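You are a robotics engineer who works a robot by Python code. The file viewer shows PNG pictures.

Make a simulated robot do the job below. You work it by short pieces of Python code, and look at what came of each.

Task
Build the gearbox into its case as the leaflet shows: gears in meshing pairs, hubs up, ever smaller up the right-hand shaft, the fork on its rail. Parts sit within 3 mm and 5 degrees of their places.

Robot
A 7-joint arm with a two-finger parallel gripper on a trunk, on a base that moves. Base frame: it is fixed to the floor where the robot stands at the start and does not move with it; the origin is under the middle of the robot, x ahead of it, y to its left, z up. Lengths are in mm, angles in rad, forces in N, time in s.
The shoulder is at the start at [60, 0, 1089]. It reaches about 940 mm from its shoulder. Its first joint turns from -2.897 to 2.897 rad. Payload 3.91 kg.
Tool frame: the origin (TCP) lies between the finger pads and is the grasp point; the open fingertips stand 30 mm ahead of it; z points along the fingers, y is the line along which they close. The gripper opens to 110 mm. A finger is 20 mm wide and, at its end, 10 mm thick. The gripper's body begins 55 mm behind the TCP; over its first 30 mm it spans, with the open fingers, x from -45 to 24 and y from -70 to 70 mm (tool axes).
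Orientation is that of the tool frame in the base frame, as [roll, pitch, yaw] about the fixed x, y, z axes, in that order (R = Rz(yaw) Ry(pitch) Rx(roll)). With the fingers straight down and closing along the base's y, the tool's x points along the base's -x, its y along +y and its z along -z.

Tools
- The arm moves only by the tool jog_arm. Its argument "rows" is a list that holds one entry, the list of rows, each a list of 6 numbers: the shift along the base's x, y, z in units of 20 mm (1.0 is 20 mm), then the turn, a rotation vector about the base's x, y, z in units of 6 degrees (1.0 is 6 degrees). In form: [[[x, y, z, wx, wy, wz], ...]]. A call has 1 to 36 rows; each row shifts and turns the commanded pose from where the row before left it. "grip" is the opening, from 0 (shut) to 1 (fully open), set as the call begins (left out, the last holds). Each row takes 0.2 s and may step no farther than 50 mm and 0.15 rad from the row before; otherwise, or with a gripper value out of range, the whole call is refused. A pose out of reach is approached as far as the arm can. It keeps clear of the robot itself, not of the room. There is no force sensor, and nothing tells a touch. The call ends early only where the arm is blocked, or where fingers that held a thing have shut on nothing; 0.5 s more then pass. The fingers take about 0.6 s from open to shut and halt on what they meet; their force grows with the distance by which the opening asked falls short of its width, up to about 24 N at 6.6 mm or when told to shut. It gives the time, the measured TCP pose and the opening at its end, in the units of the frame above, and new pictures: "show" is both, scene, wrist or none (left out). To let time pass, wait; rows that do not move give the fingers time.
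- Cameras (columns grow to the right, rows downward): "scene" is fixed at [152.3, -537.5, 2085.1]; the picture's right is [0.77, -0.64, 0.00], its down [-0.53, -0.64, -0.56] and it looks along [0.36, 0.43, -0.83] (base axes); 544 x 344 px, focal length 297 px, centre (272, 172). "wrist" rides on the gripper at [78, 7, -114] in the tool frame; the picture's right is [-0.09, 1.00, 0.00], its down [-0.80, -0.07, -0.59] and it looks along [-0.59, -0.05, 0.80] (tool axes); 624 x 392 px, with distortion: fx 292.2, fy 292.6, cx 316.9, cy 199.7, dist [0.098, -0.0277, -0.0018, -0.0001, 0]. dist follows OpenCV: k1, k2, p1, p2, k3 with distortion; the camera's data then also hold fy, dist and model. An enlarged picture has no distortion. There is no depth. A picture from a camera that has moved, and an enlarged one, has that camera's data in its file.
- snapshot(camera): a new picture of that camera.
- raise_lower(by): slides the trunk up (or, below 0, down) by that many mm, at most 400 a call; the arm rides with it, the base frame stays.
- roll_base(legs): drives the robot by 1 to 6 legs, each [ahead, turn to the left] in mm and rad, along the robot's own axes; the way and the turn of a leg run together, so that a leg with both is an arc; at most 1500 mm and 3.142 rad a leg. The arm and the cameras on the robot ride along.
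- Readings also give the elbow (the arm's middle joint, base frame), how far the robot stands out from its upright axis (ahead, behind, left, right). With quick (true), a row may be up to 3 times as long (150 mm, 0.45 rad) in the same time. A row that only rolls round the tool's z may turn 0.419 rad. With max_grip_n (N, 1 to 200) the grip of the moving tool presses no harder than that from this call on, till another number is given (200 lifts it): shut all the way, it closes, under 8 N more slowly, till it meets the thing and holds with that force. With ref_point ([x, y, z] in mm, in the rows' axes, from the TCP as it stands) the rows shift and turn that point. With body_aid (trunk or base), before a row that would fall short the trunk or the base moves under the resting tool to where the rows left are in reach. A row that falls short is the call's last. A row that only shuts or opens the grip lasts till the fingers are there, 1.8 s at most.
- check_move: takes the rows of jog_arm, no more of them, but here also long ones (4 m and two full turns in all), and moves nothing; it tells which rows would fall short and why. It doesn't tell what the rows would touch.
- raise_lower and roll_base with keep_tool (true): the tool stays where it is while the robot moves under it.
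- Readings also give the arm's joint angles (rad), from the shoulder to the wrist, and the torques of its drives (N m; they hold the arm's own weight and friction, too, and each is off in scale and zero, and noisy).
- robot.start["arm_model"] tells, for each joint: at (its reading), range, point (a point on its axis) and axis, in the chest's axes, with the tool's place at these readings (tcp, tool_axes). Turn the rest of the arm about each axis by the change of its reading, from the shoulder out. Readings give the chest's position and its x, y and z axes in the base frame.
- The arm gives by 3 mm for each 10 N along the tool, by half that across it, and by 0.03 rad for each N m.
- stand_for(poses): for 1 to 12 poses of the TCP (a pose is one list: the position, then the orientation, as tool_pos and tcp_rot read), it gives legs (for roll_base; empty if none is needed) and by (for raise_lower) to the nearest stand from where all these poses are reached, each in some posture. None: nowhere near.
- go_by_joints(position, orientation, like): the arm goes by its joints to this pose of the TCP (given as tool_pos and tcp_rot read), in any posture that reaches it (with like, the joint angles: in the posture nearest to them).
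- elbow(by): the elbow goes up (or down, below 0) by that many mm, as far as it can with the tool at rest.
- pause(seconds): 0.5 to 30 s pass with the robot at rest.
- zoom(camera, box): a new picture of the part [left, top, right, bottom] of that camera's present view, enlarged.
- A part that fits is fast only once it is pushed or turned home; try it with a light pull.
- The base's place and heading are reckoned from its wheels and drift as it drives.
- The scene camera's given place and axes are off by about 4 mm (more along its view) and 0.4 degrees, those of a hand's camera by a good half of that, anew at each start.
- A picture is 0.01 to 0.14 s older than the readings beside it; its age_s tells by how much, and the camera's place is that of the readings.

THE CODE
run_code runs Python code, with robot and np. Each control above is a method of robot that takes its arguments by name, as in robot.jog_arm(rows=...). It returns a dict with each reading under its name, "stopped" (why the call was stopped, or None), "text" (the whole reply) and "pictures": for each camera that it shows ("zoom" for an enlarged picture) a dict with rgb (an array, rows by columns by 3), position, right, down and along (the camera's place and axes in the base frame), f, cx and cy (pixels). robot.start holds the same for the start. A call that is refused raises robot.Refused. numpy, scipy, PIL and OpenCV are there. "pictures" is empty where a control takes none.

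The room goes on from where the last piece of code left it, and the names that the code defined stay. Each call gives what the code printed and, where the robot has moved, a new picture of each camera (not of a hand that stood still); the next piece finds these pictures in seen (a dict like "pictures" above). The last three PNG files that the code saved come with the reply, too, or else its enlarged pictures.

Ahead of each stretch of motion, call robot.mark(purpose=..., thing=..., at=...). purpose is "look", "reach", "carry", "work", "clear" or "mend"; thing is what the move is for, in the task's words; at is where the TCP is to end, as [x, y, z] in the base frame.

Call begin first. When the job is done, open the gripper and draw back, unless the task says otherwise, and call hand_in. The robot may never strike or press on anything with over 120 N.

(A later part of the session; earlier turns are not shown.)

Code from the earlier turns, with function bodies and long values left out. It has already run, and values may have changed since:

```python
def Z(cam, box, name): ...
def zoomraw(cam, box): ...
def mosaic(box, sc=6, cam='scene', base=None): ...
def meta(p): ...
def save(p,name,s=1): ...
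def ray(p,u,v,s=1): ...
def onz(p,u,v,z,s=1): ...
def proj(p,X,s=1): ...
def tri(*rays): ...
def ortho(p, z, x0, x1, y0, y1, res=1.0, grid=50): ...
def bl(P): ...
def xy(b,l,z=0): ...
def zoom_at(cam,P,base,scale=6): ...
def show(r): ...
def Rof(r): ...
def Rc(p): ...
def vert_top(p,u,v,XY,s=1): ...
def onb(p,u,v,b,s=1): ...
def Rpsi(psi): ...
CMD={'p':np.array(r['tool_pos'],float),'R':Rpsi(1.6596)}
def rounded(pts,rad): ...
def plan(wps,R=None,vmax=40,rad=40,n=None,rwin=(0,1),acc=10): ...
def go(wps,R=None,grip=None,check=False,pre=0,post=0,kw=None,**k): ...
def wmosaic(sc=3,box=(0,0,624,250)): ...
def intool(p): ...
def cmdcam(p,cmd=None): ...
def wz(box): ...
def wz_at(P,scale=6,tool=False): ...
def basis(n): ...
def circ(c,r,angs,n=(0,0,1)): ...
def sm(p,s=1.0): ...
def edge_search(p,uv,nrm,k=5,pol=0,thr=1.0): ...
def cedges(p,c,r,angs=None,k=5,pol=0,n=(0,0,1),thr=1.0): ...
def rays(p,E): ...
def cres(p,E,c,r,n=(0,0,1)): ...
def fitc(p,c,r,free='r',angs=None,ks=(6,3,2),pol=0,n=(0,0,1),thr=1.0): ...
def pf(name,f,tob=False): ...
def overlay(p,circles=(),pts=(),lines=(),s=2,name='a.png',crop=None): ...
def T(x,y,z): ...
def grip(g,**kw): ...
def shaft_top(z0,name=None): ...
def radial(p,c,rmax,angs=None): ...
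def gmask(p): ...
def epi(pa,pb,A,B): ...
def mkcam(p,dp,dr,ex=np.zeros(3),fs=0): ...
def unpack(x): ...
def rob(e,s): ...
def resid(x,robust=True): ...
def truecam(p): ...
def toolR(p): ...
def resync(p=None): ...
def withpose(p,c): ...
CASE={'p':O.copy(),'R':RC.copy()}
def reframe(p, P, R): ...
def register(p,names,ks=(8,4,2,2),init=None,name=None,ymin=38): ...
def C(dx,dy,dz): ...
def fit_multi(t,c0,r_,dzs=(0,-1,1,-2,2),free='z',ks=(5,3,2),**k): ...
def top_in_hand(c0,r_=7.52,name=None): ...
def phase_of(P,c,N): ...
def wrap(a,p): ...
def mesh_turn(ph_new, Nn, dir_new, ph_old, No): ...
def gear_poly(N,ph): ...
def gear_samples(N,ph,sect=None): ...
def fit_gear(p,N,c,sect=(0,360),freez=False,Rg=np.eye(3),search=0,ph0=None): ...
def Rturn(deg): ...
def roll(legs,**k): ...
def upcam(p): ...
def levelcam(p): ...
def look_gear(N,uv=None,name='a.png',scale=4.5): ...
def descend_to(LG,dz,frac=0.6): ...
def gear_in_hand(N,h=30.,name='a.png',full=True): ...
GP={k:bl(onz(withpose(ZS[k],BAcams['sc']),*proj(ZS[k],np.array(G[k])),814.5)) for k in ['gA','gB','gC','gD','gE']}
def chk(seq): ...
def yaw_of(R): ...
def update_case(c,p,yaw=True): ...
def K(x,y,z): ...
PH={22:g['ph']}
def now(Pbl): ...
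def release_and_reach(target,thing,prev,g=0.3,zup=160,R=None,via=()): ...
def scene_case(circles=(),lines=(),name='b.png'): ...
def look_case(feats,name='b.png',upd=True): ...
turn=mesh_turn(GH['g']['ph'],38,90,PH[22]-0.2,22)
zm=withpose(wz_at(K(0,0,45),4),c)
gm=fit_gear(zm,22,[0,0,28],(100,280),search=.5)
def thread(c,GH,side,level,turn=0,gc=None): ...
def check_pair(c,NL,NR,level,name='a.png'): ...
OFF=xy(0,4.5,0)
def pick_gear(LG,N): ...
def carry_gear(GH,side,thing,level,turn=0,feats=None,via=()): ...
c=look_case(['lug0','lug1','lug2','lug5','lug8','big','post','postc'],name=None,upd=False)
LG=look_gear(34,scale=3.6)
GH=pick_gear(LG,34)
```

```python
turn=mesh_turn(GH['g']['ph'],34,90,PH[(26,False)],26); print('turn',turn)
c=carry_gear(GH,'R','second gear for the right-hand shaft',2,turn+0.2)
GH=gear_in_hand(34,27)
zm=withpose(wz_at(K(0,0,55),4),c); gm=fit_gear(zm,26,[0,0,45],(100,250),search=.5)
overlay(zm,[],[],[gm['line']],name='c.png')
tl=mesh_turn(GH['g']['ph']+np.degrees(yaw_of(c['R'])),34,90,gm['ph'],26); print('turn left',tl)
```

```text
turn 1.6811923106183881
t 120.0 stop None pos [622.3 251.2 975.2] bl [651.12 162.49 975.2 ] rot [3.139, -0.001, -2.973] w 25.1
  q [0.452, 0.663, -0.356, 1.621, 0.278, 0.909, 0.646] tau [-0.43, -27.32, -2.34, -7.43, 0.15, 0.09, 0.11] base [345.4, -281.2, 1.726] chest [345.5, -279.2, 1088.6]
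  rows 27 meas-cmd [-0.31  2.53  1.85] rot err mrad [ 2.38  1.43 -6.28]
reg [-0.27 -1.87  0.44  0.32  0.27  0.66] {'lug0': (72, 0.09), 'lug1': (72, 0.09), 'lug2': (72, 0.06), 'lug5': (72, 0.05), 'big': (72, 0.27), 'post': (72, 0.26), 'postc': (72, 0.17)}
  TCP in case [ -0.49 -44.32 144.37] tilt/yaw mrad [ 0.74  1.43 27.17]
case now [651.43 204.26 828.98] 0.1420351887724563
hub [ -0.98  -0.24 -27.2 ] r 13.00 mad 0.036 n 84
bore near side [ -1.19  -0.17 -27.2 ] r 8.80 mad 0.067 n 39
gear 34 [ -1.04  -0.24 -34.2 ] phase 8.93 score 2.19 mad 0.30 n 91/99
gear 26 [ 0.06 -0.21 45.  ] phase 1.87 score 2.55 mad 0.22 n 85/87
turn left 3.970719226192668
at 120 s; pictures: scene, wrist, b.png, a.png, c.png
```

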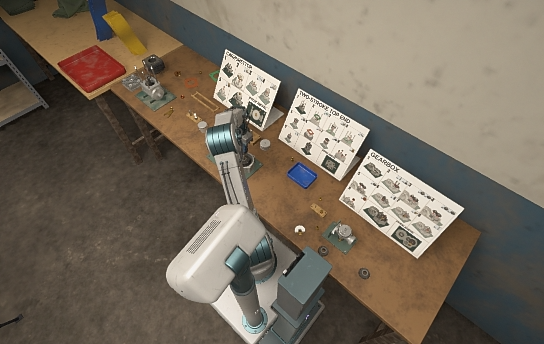

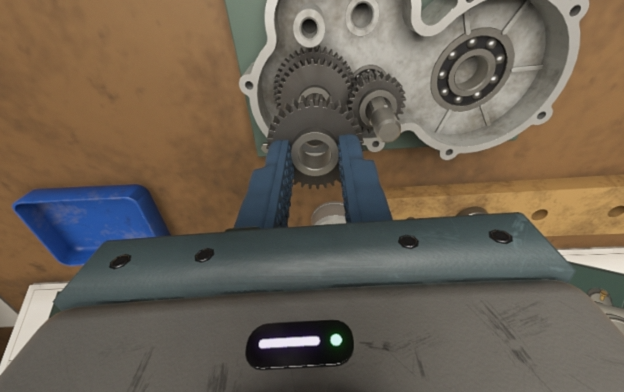

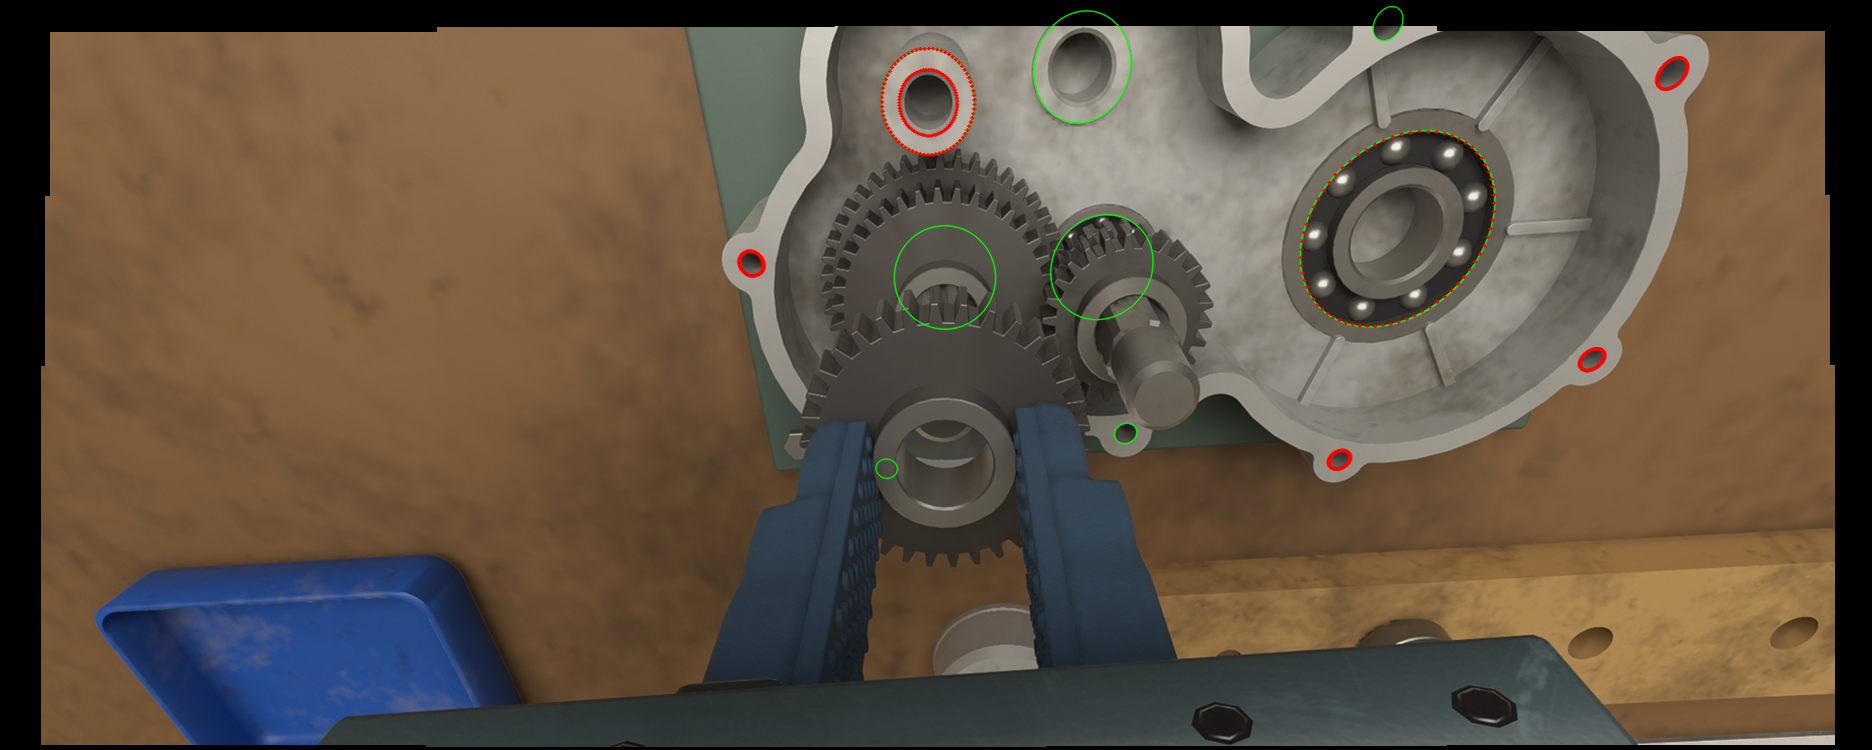

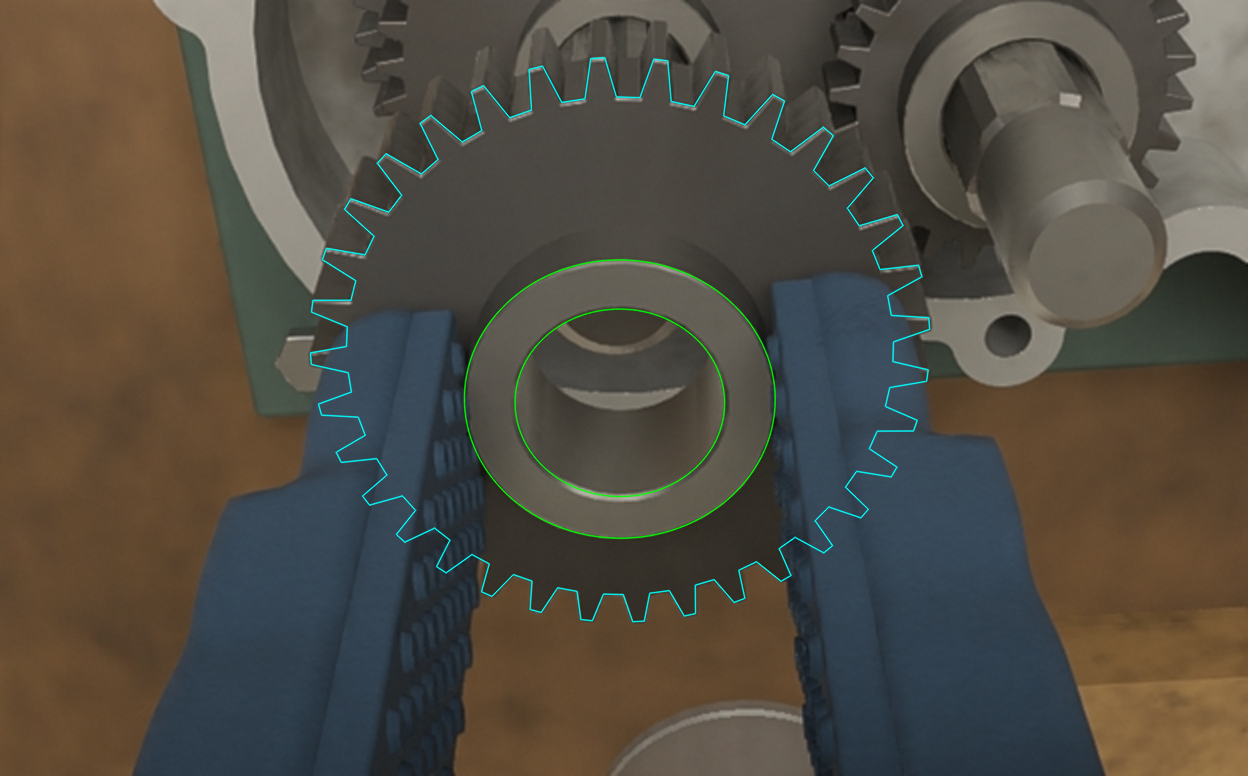

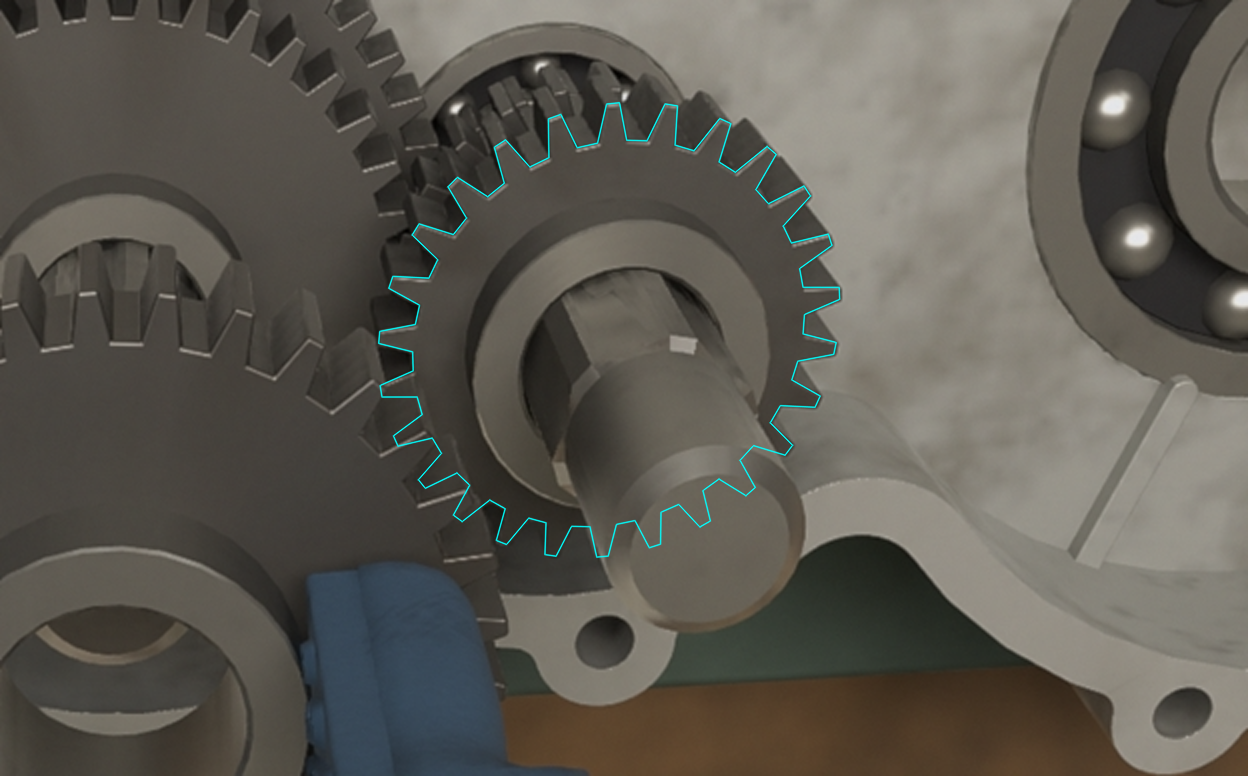

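```python
r=thread(c,GH,'R',2.08,tl+0.1)
c=look_case(['lug1','lug2','lug5','lug8','big','post','postc'],name=None,upd=False)
check_pair(c,26,34,2)
```

```text
shift [ 1.57 -0.53]
t 122.3 stop None pos [623.8 250.2 909.6] bl [652.47 161.29 909.6 ] rot [3.136, 0.0, -2.897] w 25.1
  q [0.49, 0.759, -0.304, 1.653, 0.304, 0.771, 0.546] tau [-0.9, -23.27, -1.99, -4.31, 0.03, 0.72, 0.12] base [345.4, -281.2, 1.726] chest [345.4, -279.3, 1088.7]
  rows 11 meas-cmd [-0.43  1.83  3.06] rot err mrad [ 5.43  1.36 -1.32]
reg [ 0.35 -1.46 -0.76 -0.56  1.37 -0.09] {'lug1': (72, 0.06), 'lug2': (72, 0.1), 'lug5': (72, 0.07), 'lug8': (72, 0.07), 'big': (70, 0.34), 'post': (72, 0.24), 'postc': (65, 0.11)}
  TCP in case [  0.91 -45.56  79.08] tilt/yaw mrad [  3.95   0.99 103.18]
gear 26 [ 0.   -0.19 45.  ] phase 1.89 score 2.63 mad 0.24 n 75/75
gear 34 [ -0.29 -45.79  45.  ] phase 4.19 score 2.65 mad 0.19 n 96/97
at 122 s; pictures: scene, wrist, a.png
```

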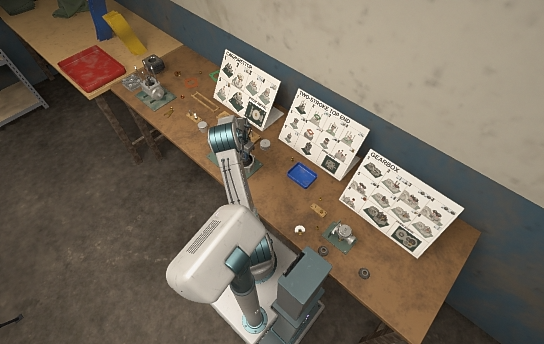

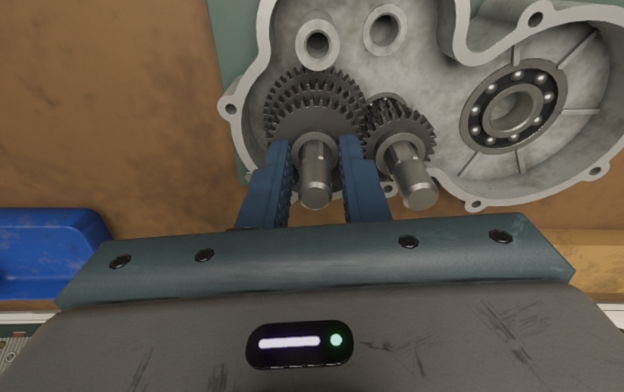

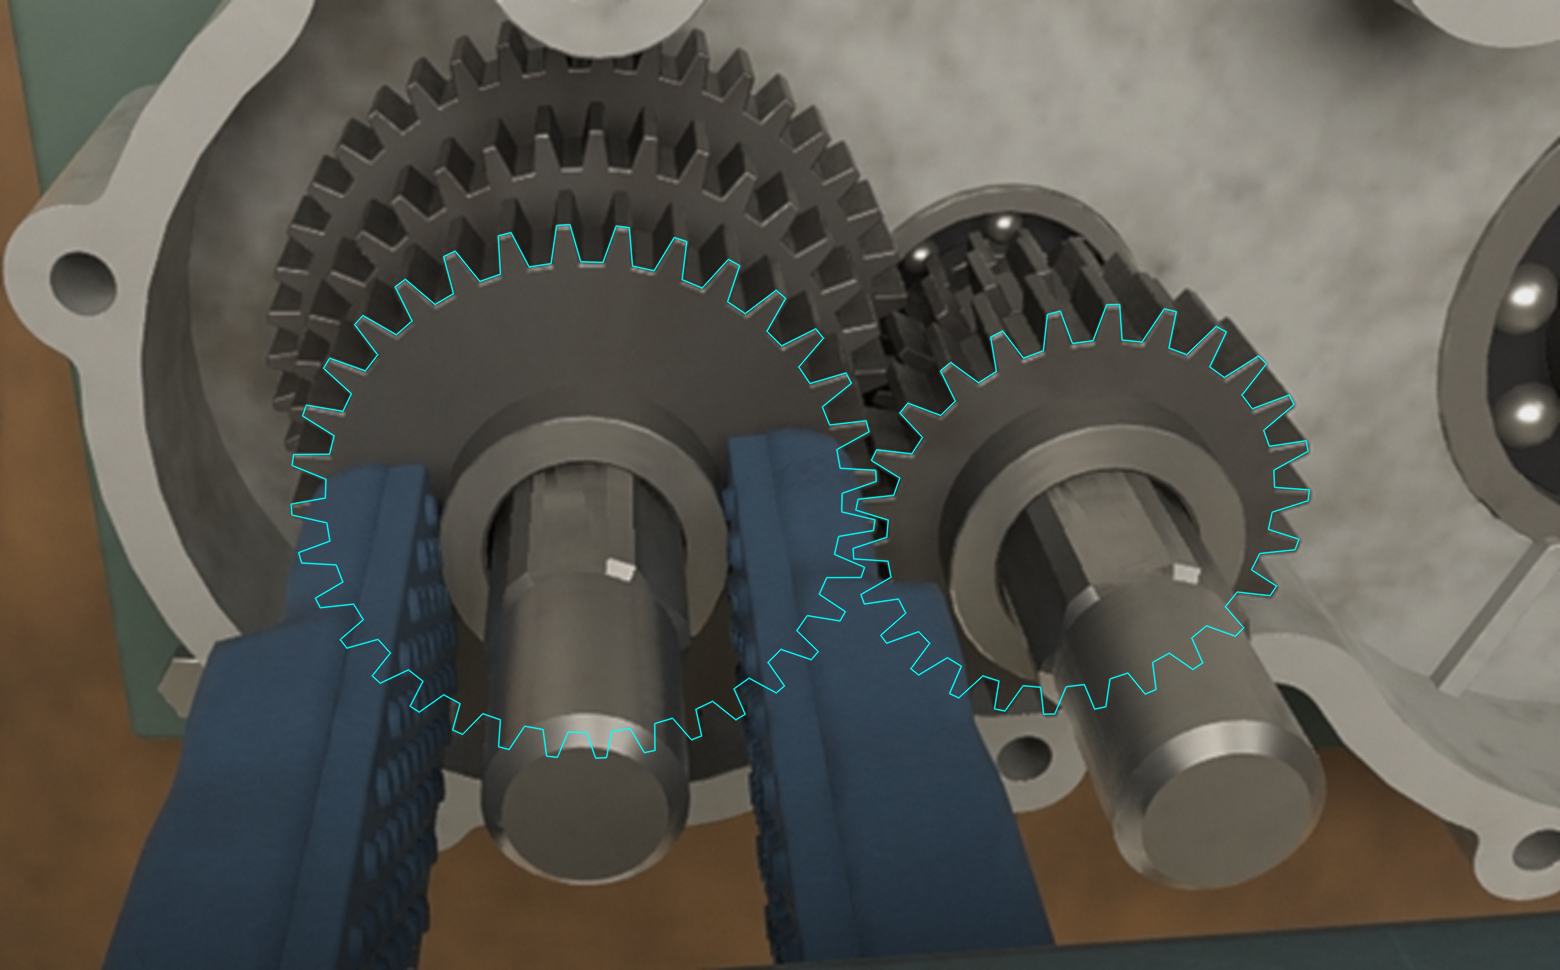

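```python
def pick_gear(LG,N):
    LG['hub']['c']=LG['g2']['c']+[0.2,0,7]
    r=descend_to(LG,-LG['g2']['c'][2]-31.5)
    r=grip(0); assert 24<r['width']<26.5
    return gear_in_hand(N,26)
OFF=xy(0.5,3,0)
r=release_and_reach(now(GP['gB'])+OFF,'top gear for the left-hand shaft','second gear for the right-hand shaft',via=[xy(640,-300,988)])
LG=look_gear(30,scale=3.8)
scene_case([([0,0,52],13),([0,-45,52],13),([0,-45,45],26.8)],name='c.png')
```

```text
t 122.9 stop None pos [623.  248.3 907.2] bl [651.41 159.52 907.2 ] rot [3.14, 0.001, -2.897] w 33.1
  q [0.489, 0.761, -0.304, 1.656, 0.304, 0.77, 0.548] tau [-1.44, -25.71, -1.82, -6.43, 0.12, 0.15, 0.11] base [345.4, -281.3, 1.726] chest [345.5, -279.3, 1088.6]
  meas-cmd [-1.23 -0.07  0.66] rot err mrad [ 1.79 -0.58 -1.32]
t 128.4 stop None pos [ 677.7 -517.1  896.5] bl [ 599.46 -606.07  896.5 ] rot [3.139, 0.0, -3.0] w 33.1
  q [2.026, 0.656, -0.518, 2.021, 0.562, 0.611, -1.346] tau [-1.33, -22.8, -3.52, -4.86, 0.15, -0.04, 0.12] base [345.4, -281.2, 1.726] chest [345.6, -279.4, 1088.6]
  rows 25 meas-cmd [-1.58  1.04  1.5 ] rot err mrad [ 2.57  0.37 -0.44]
hub [  0.63   0.34 -80.5 ] r 12.85 mad 0.030 n 90
bore [  0.68   0.35 -80.5 ] r 9.04 mad 0.018 n 67
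gear 30 [  0.6    0.38 -87.5 ] phase -0.14 score 2.49 mad 0.21 n 171/173
gear 30 [  0.51   0.4  -87.21] phase -0.14 score 2.49 mad 0.25 n 171/173
at 128 s; pictures: scene, wrist, a.png, c.png
```

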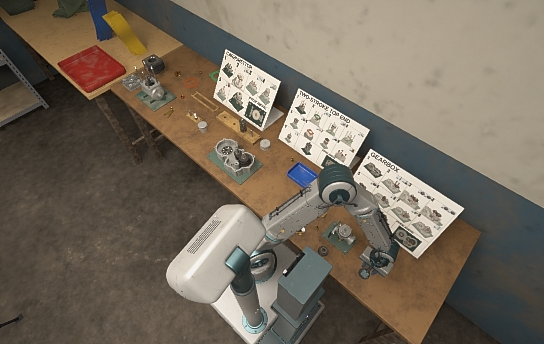

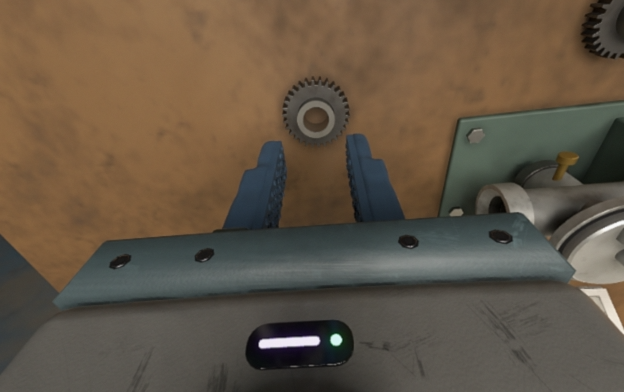

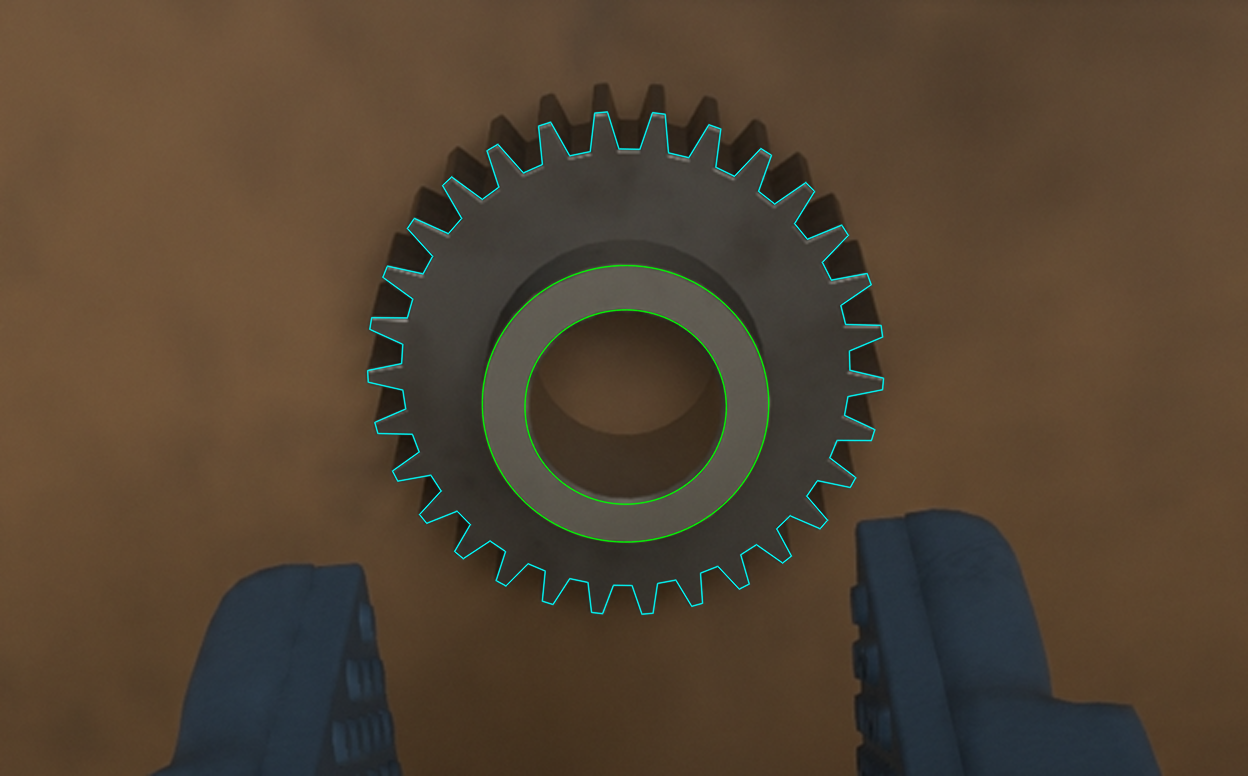

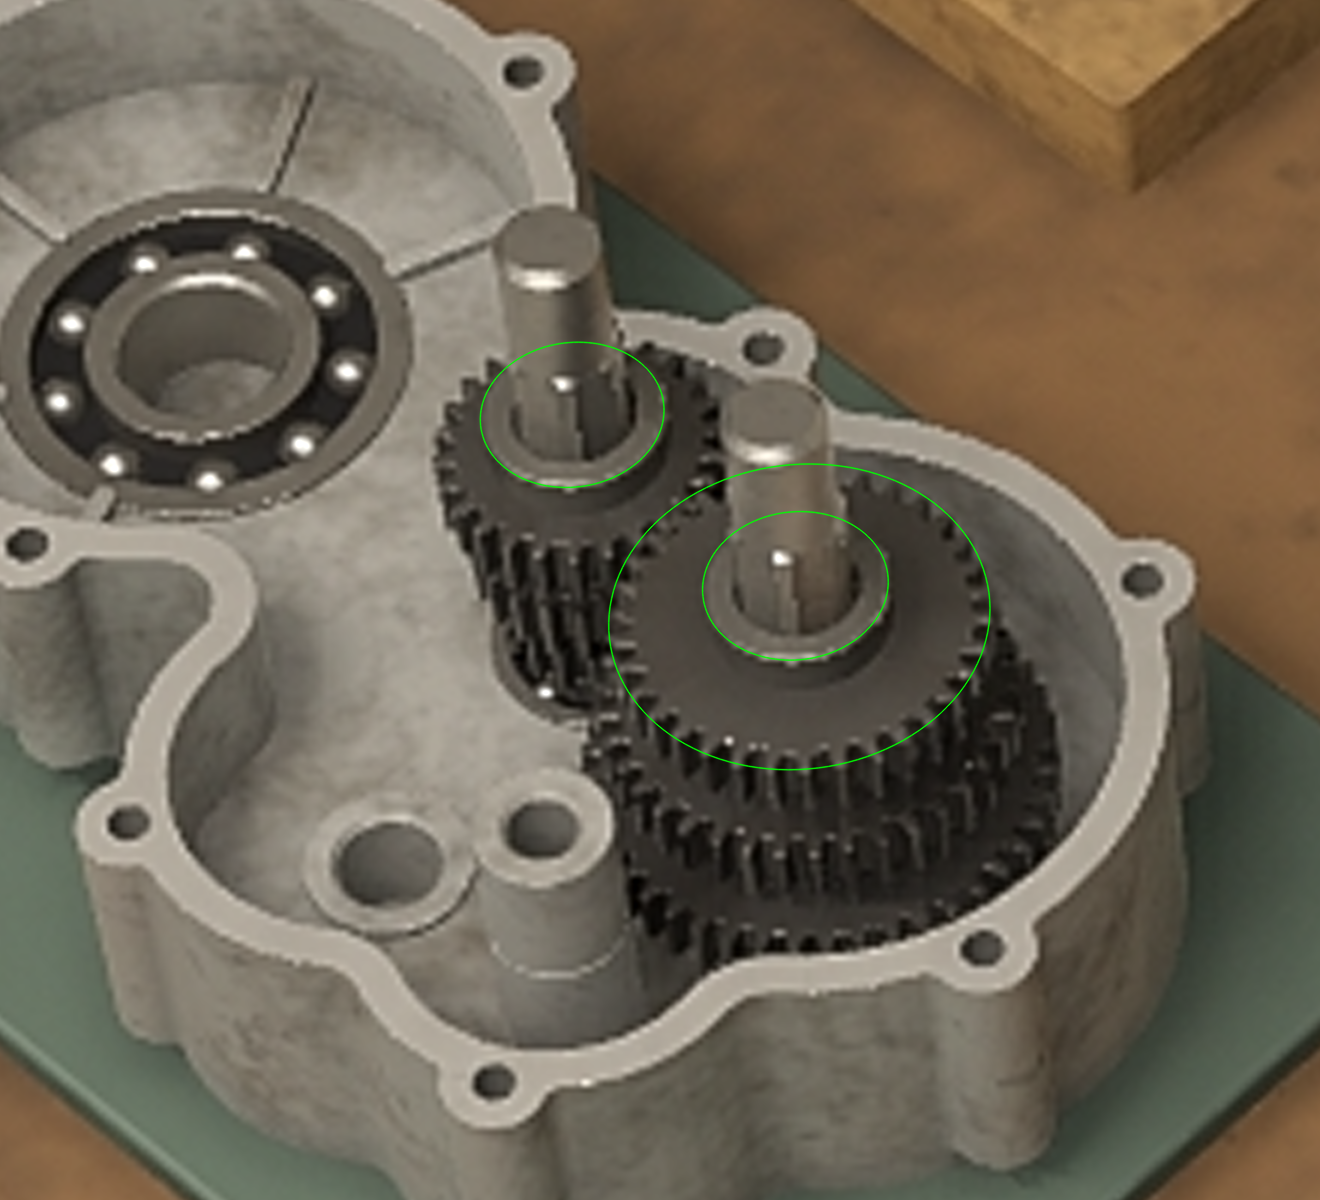

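```python
GH=pick_gear(LG,30)
gA=now(GP['gA'])+OFF
for hd in (0,-30,-45,-60):
    Rh=Rpsi(CASE['a']+np.radians(hd)); print(hd,chk([(CMD['p']+[0,0,150],CMD['R']),(np.r_[gA[:2],985],Rh),(np.r_[gA[:2],895],Rh),(np.r_[gA[:2],838],Rh)]))
assert -28.2<GH['hub']['c'][2]<-24 and abs(GH['hub']['c'][0])<3
c=carry_gear(GH,'L','top gear for the left-hand shaft',3,via=[xy(640,-300,992)])
GH=gear_in_hand(30,26)
```

```text
t 129.9 stop None pos [ 679.8 -517.5  840.1] bl [ 601.48 -606.76  840.1 ] rot [3.139, 0.002, -3.0] w 33.1
  q [2.098, 0.766, -0.422, 2.009, 0.641, 0.501, -1.407] tau [-1.06, -24.56, -2.95, -3.96, 0.13, 0.01, 0.1] base [345.4, -281.2, 1.726] chest [345.6, -279.3, 1088.6]
  rows 6 meas-cmd [-0.09 -0.1   0.81] rot err mrad [ 4.49 -1.43 -0.44]
t 130.4 stop None pos [ 679.8 -517.7  840.2] bl [ 601.45 -606.96  840.2 ] rot [3.139, 0.002, -3.0] w 25.5
  q [2.098, 0.766, -0.422, 2.009, 0.641, 0.501, -1.407] tau [-0.71, -23.98, -2.76, -4.15, 0.14, 0.12, 0.09] base [345.4, -281.2, 1.726] chest [345.5, -279.4, 1088.6]
  meas-cmd [-0.09 -0.3   0.91] rot err mrad [ 4.49 -1.43 -0.44]
hub [ -1.53  -0.23 -26.81] r 13.00 mad 0.027 n 84
bore near side [ -1.73  -0.1  -26.81] r 8.80 mad 0.042 n 41
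gear 30 [ -1.59  -0.22 -33.81] phase 0.01 score 2.74 mad 0.26 n 85/87
0 every row is in reach
-30 every row is in reach
-45 every row is in reach
-60 every row is in reach
t 136.7 stop None pos [618.6 292.7 974. ] bl [653.21 204.1  974.  ] rot [3.139, 0.002, -3.0] w 25.5
  q [0.429, 0.742, -0.351, 1.473, 0.286, 0.972, 0.728] tau [-0.75, -29.25, -2.44, -7.65, 0.1, 0.19, 0.11] base [345.4, -281.2, 1.726] chest [345.6, -279.2, 1088.6]
  rows 29 meas-cmd [ 1.32 -0.18  2.02] rot err mrad [ 2.85 -1.61 -0.44]
reg [ 0.49 -2.69 -1.96  0.74  0.79 -0.64] {'lug0': (72, 0.07), 'lug1': (72, 0.14), 'lug2': (72, 0.05), 'lug4': (72, 0.07), 'lug5': (72, 0.05), 'big': (72, 0.15), 'post': (72, 0.18), 'postc': (72, 0.18)}
  TCP in case [  1.06  -1.23 143.06] tilt/yaw mrad [ 4.04 -1.59  0.47]
case now [650.87 205.69 828.92] 0.1420351887724563
hub [ -1.76  -0.21 -26.22] r 13.00 mad 0.033 n 84
bore near side [ -1.9    0.01 -26.22] r 8.80 mad 0.035 n 37
gear 30 [ -1.8   -0.25 -33.22] phase -0.00 score 2.21 mad 0.24 n 80/87
at 137 s; pictures: scene, wrist, b.png, a.png
```

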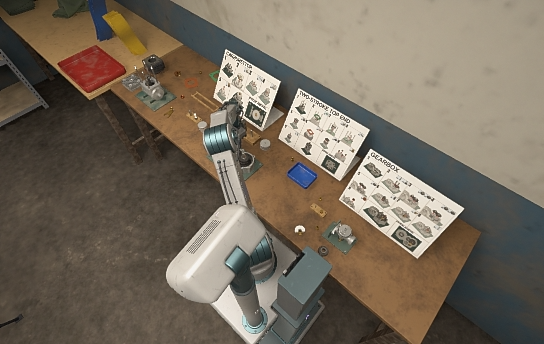

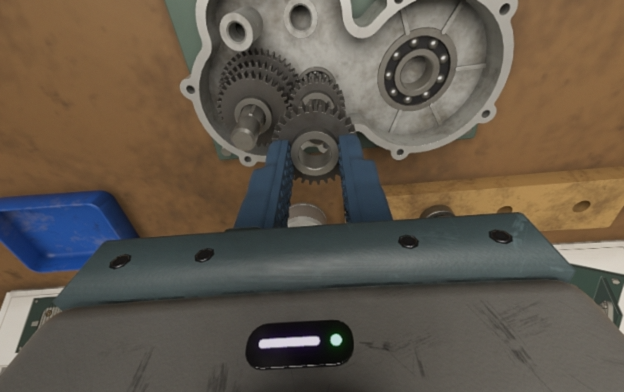

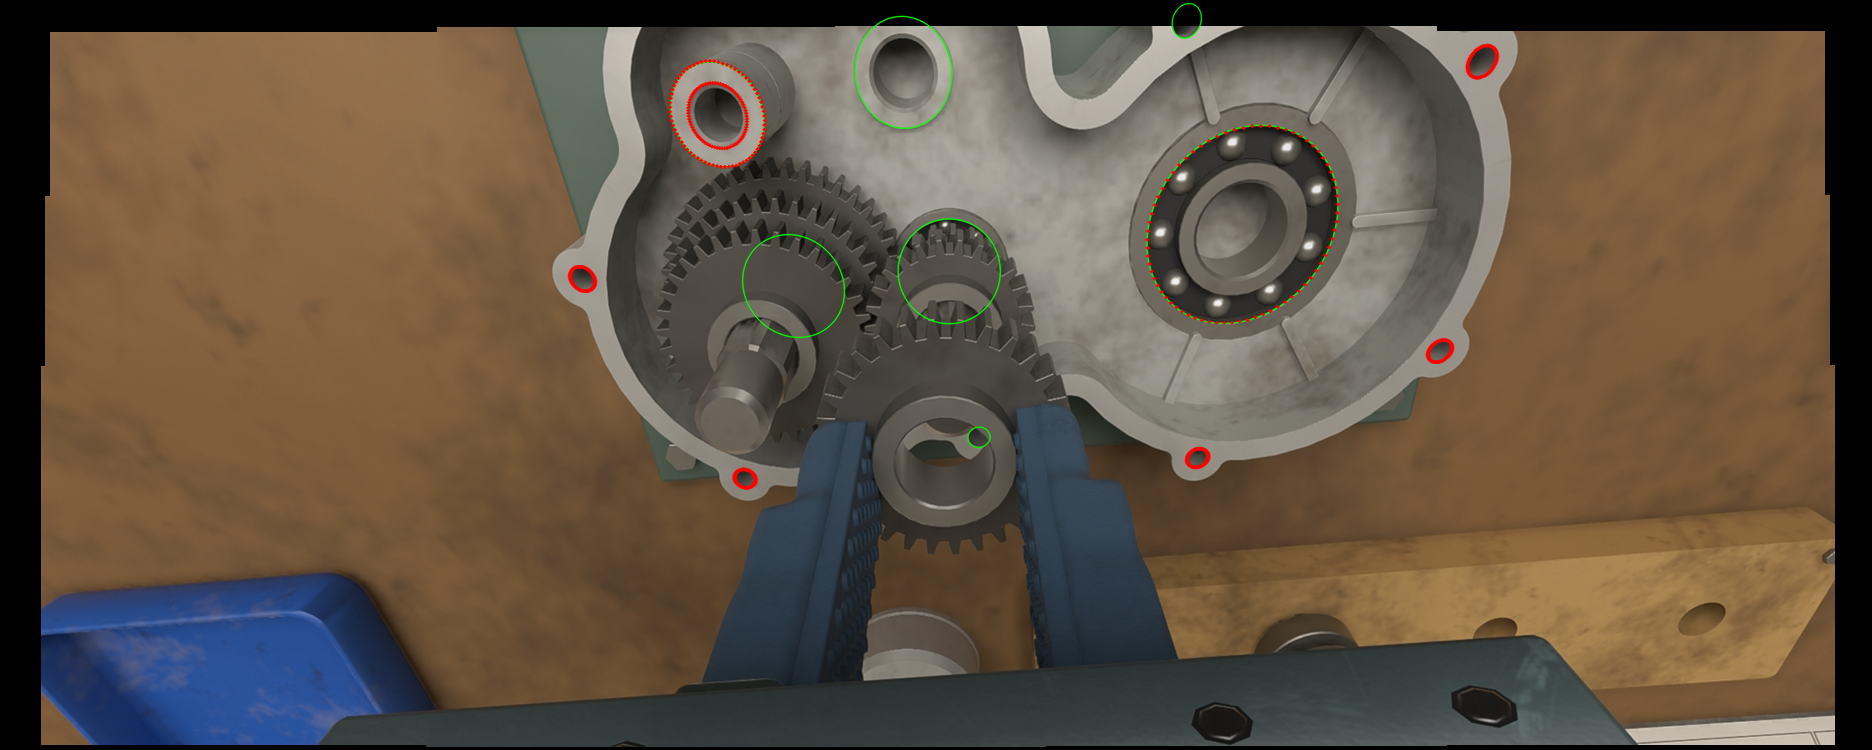

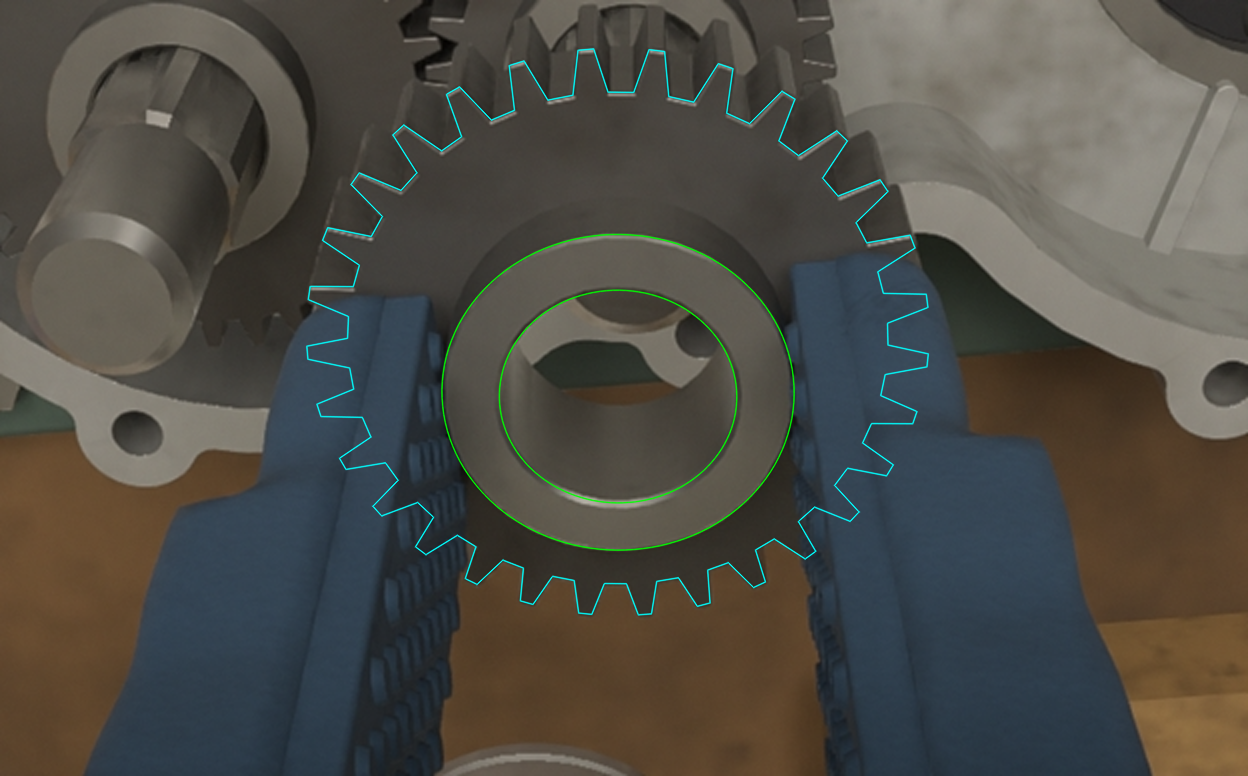

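```python
r=thread(c,GH,'L',3.03)
c=look_case(['lug0','lug1','lug2','lug5','big','post','postc'],name=None,upd=False)
check_pair(c,30,0,3)
```

```text
shift [0.8 1.3]
t 138.7 stop None pos [617.5 295.3 925. ] bl [652.48 206.83 925.  ] rot [3.137, 0.002, -3.0] w 25.5
  q [0.442, 0.815, -0.33, 1.491, 0.312, 0.883, 0.712] tau [-0.13, -25.26, -1.43, -6.15, 0.16, -0.11, 0.09] base [345.4, -281.2, 1.726] chest [345.4, -279.5, 1088.7]
  rows 9 meas-cmd [-0.39  1.02  2.37] rot err mrad [ 4.83 -1.33 -0.44]
reg [0.59 0.32 0.35 0.36 1.5  0.69] {'lug0': (72, 0.06), 'lug1': (72, 0.09), 'lug2': (72, 0.07), 'lug5': (72, 0.05), 'big': (72, 0.21), 'post': (71, 0.24), 'postc': (63, 0.12)}
  TCP in case [ 1.57  0.35 94.99] tilt/yaw mrad [ 3.64 -1.1   0.61]
gear 30 [-0.42  0.22 62.  ] phase 0.27 score 2.25 mad 0.20 n 82/87
at 139 s; pictures: scene, wrist, a.png
```

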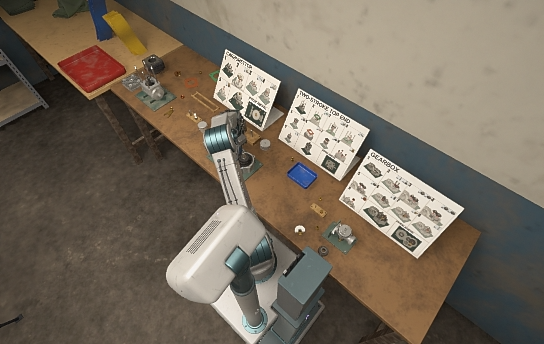

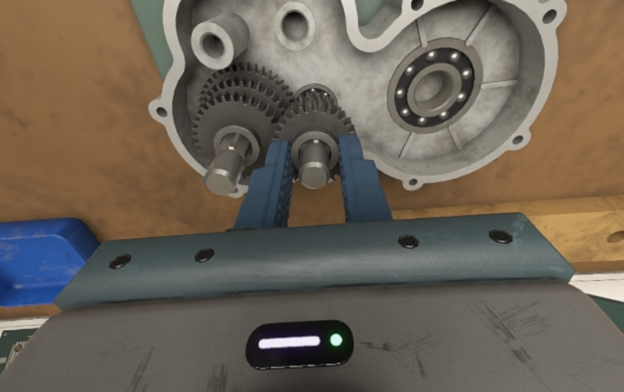

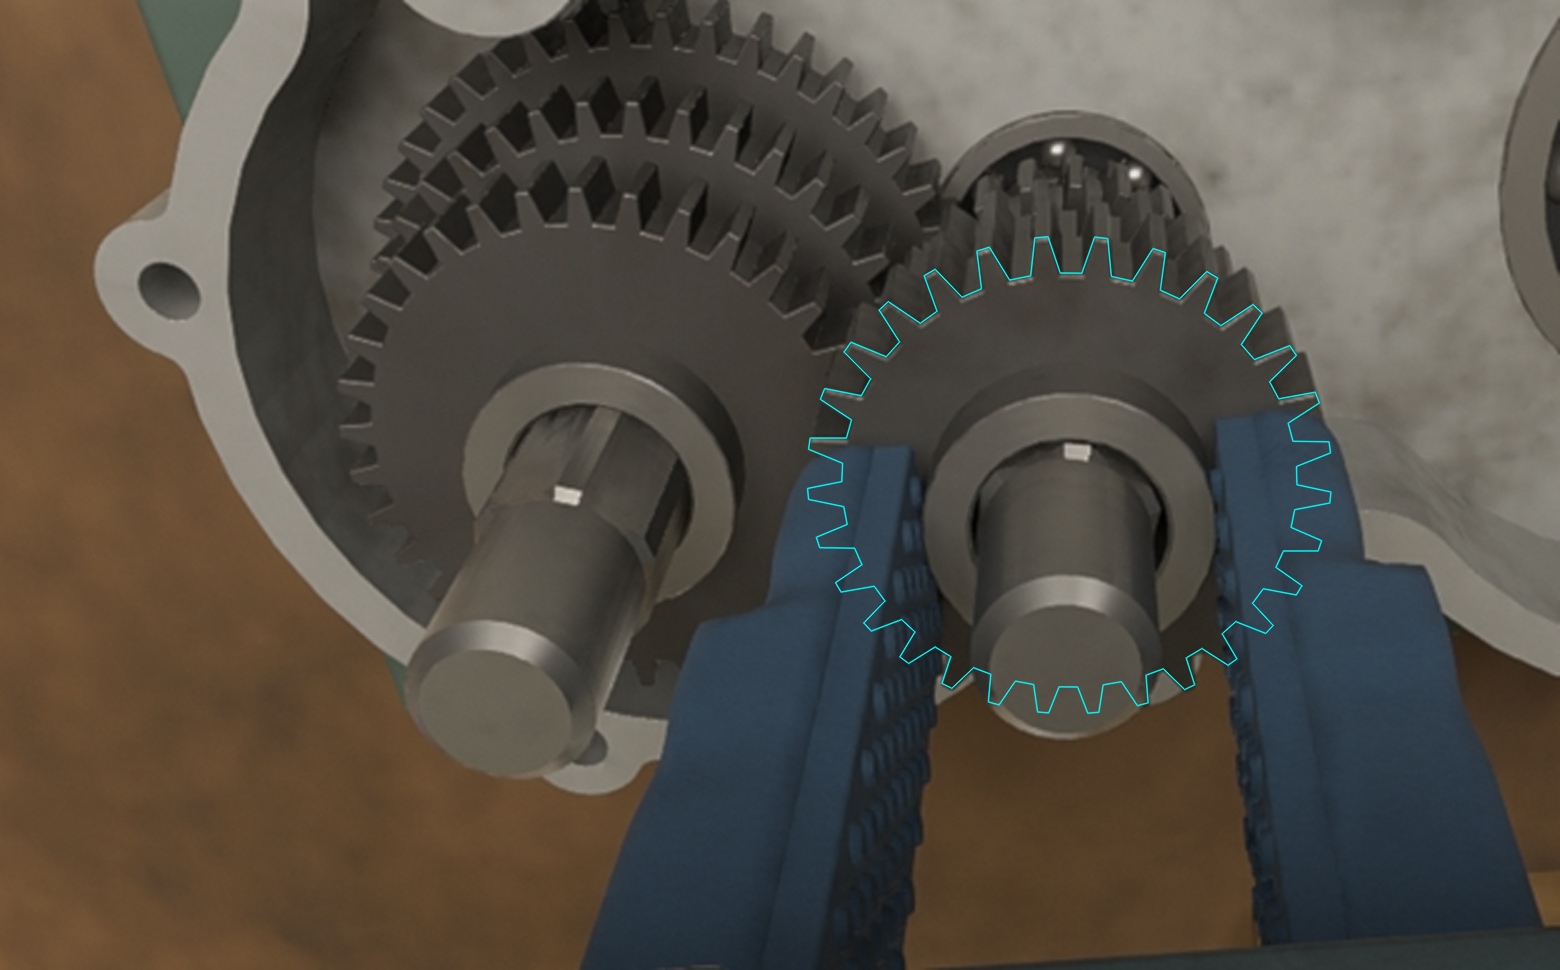

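```python
r=release_and_reach(now(GP['gA'])+xy(0,2,0),'top gear for the right-hand shaft','top gear for the left-hand shaft',R=Rpsi(CASE['a']-np.radians(60)),via=[xy(630,-200,988)])
LG=look_gear(30,scale=3.8)
scene_case([([0,0,69],13),([0,-45,52],13),([0,0,62],23.8)],name='c.png')
```

```text
t 139.7 stop None pos [618.7 295.3 924. ] bl [653.67 206.66 924.  ] rot [3.139, 0.002, -3.0] w 33.5
  q [0.442, 0.817, -0.328, 1.491, 0.312, 0.883, 0.71] tau [-0.45, -26.99, -1.86, -6.21, 0.17, 0.02, 0.11] base [345.4, -281.2, 1.726] chest [345.4, -279.4, 1088.6]
  meas-cmd [0.81 1.02 1.37] rot err mrad [ 2.85 -1.61 -0.44]
t 144.6 stop None pos [ 611.9 -338.6  895.5] bl [ 559.04 -420.17  895.5 ] rot [3.14, -0.001, 2.239] w 33.4
  q [1.597, 0.435, -0.59, 2.51, 0.754, 0.354, -0.239] tau [-0.32, -14.74, -1.53, -2.41, 0.19, -0.01, 0.09] base [345.4, -281.2, 1.726] chest [345.6, -279.4, 1088.6]
  rows 22 meas-cmd [-1.19  0.39  0.5 ] rot err mrad [ 1.77 -0.63  2.57]
hub [  1.13   1.44 -80.5 ] r 12.86 mad 0.039 n 90
bore [  0.98   1.52 -80.5 ] r 8.78 mad 0.030 n 87
gear 30 [  1.18   1.34 -87.5 ] phase 4.90 score 2.47 mad 0.30 n 175/175
gear 30 [  1.32   1.32 -87.9 ] phase 4.89 score 2.53 mad 0.28 n 175/175
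at 145 s; pictures: scene, wrist, a.png, c.png
```

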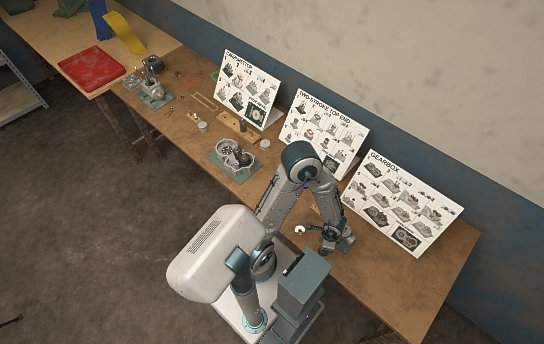

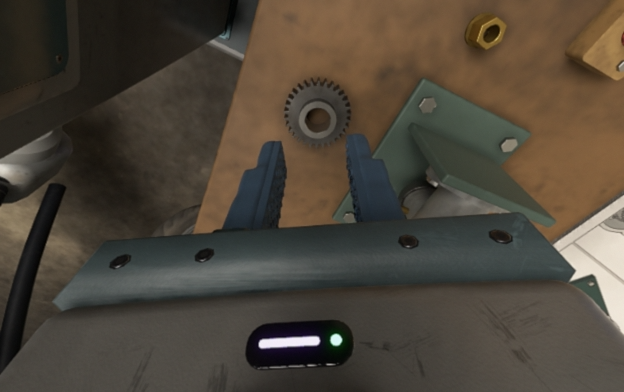

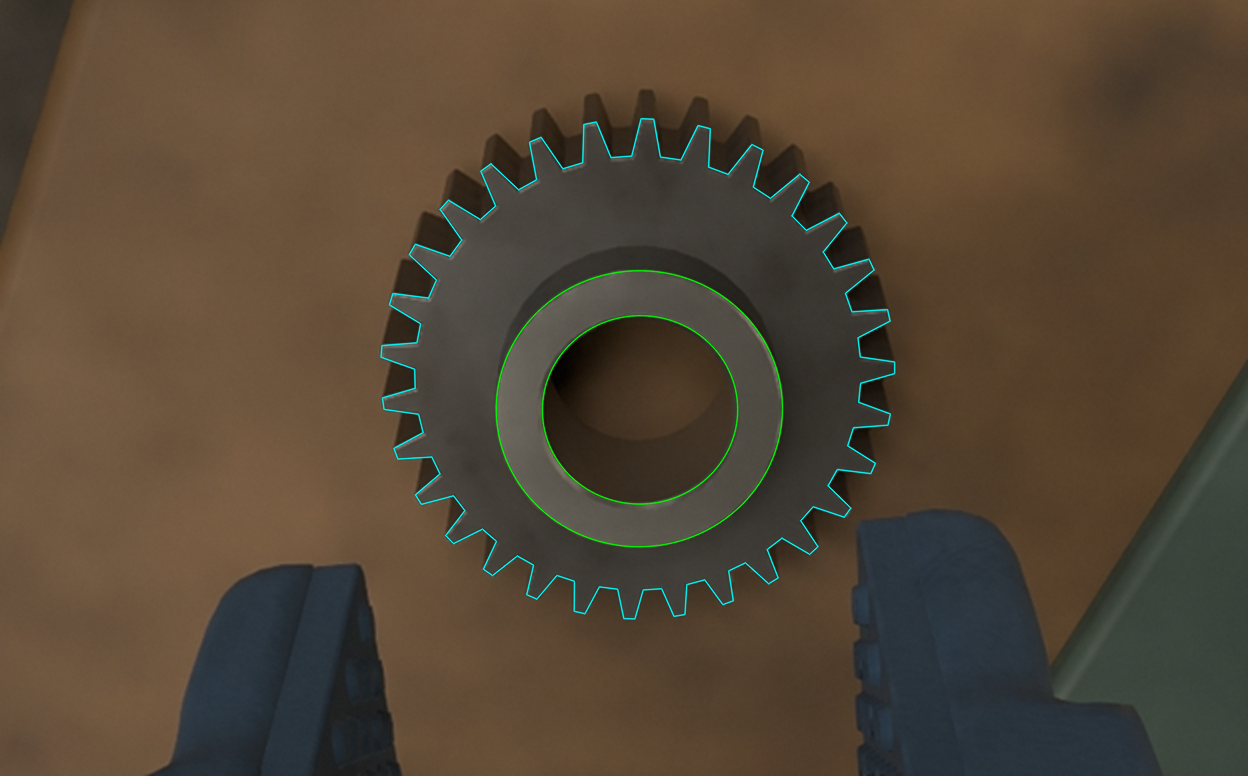

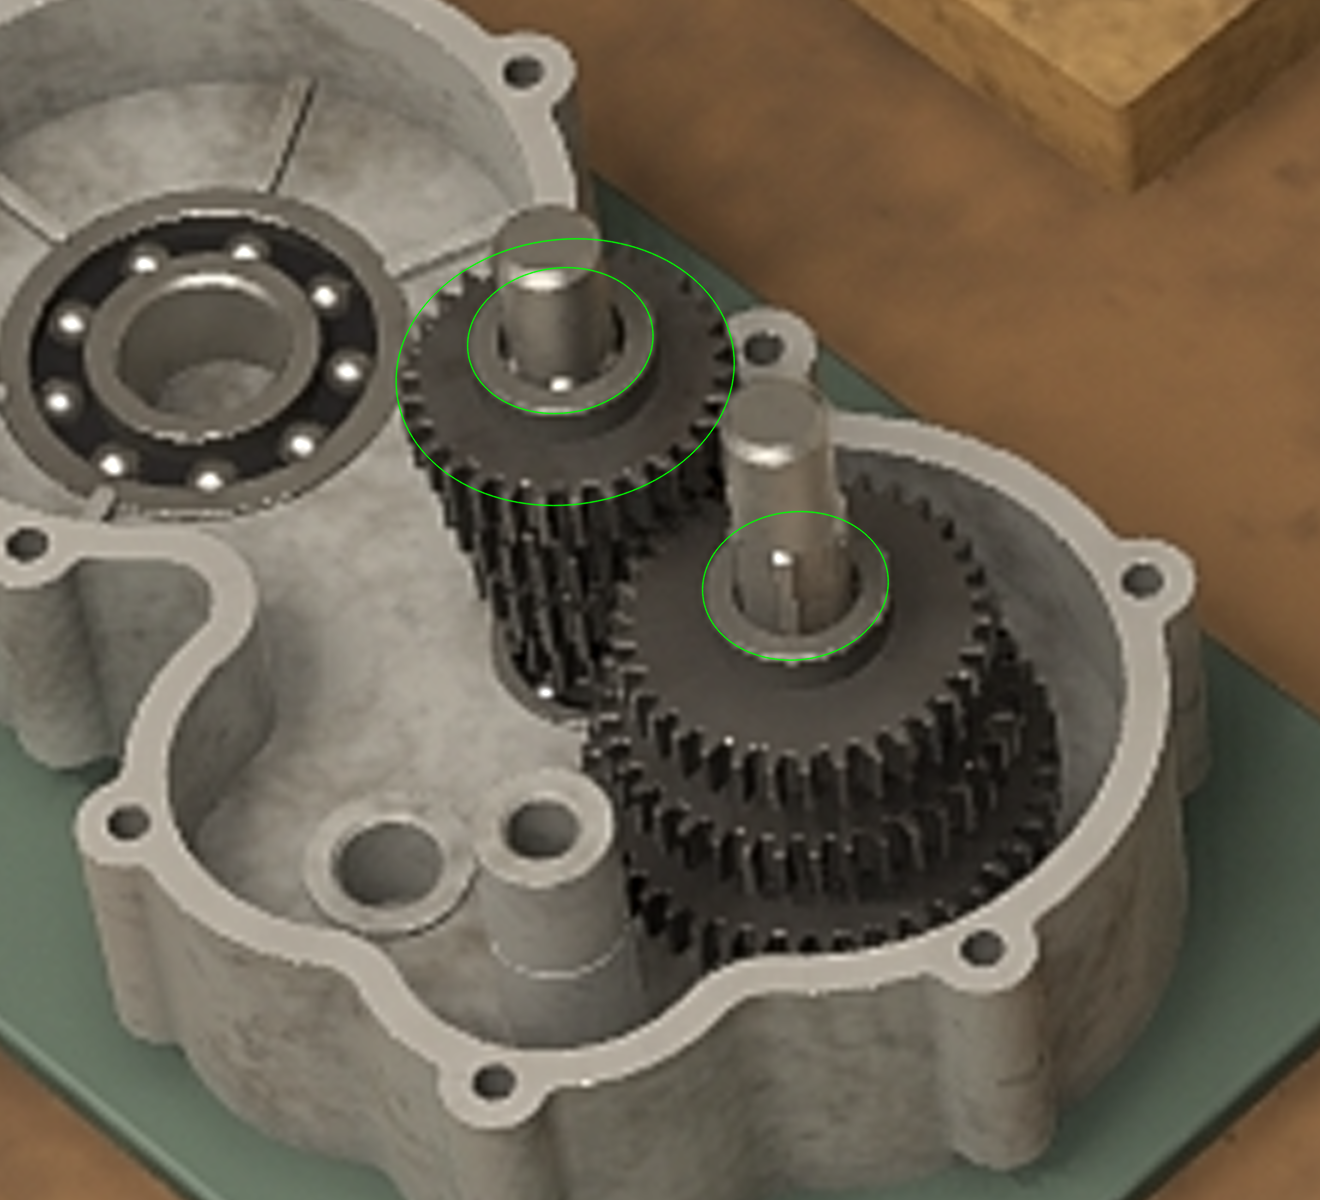

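```python
w=truecam(seen['wrist']); B=onz(w,414,126,805); Tp=vert_top(w,447,171,B); print(bl(B),bl(Tp))
T2=onz(w,555,220,Tp[2]); print(bl(T2))
for X in (Tp,T2): print('in tool at grasp',CMD['R'].T@(X-(CMD['p']-[0,0,56.5])))
```

```text
[ 627.28 -399.52  805.  ] [ 627.7  -398.6   869.19]
[ 707.48 -399.74  869.19]
in tool at grasp [-14.81  69.5  -30.69]
in tool at grasp [-55.89 137.9  -30.69]
at 145 s; pictures: none, as the robot has not moved
```

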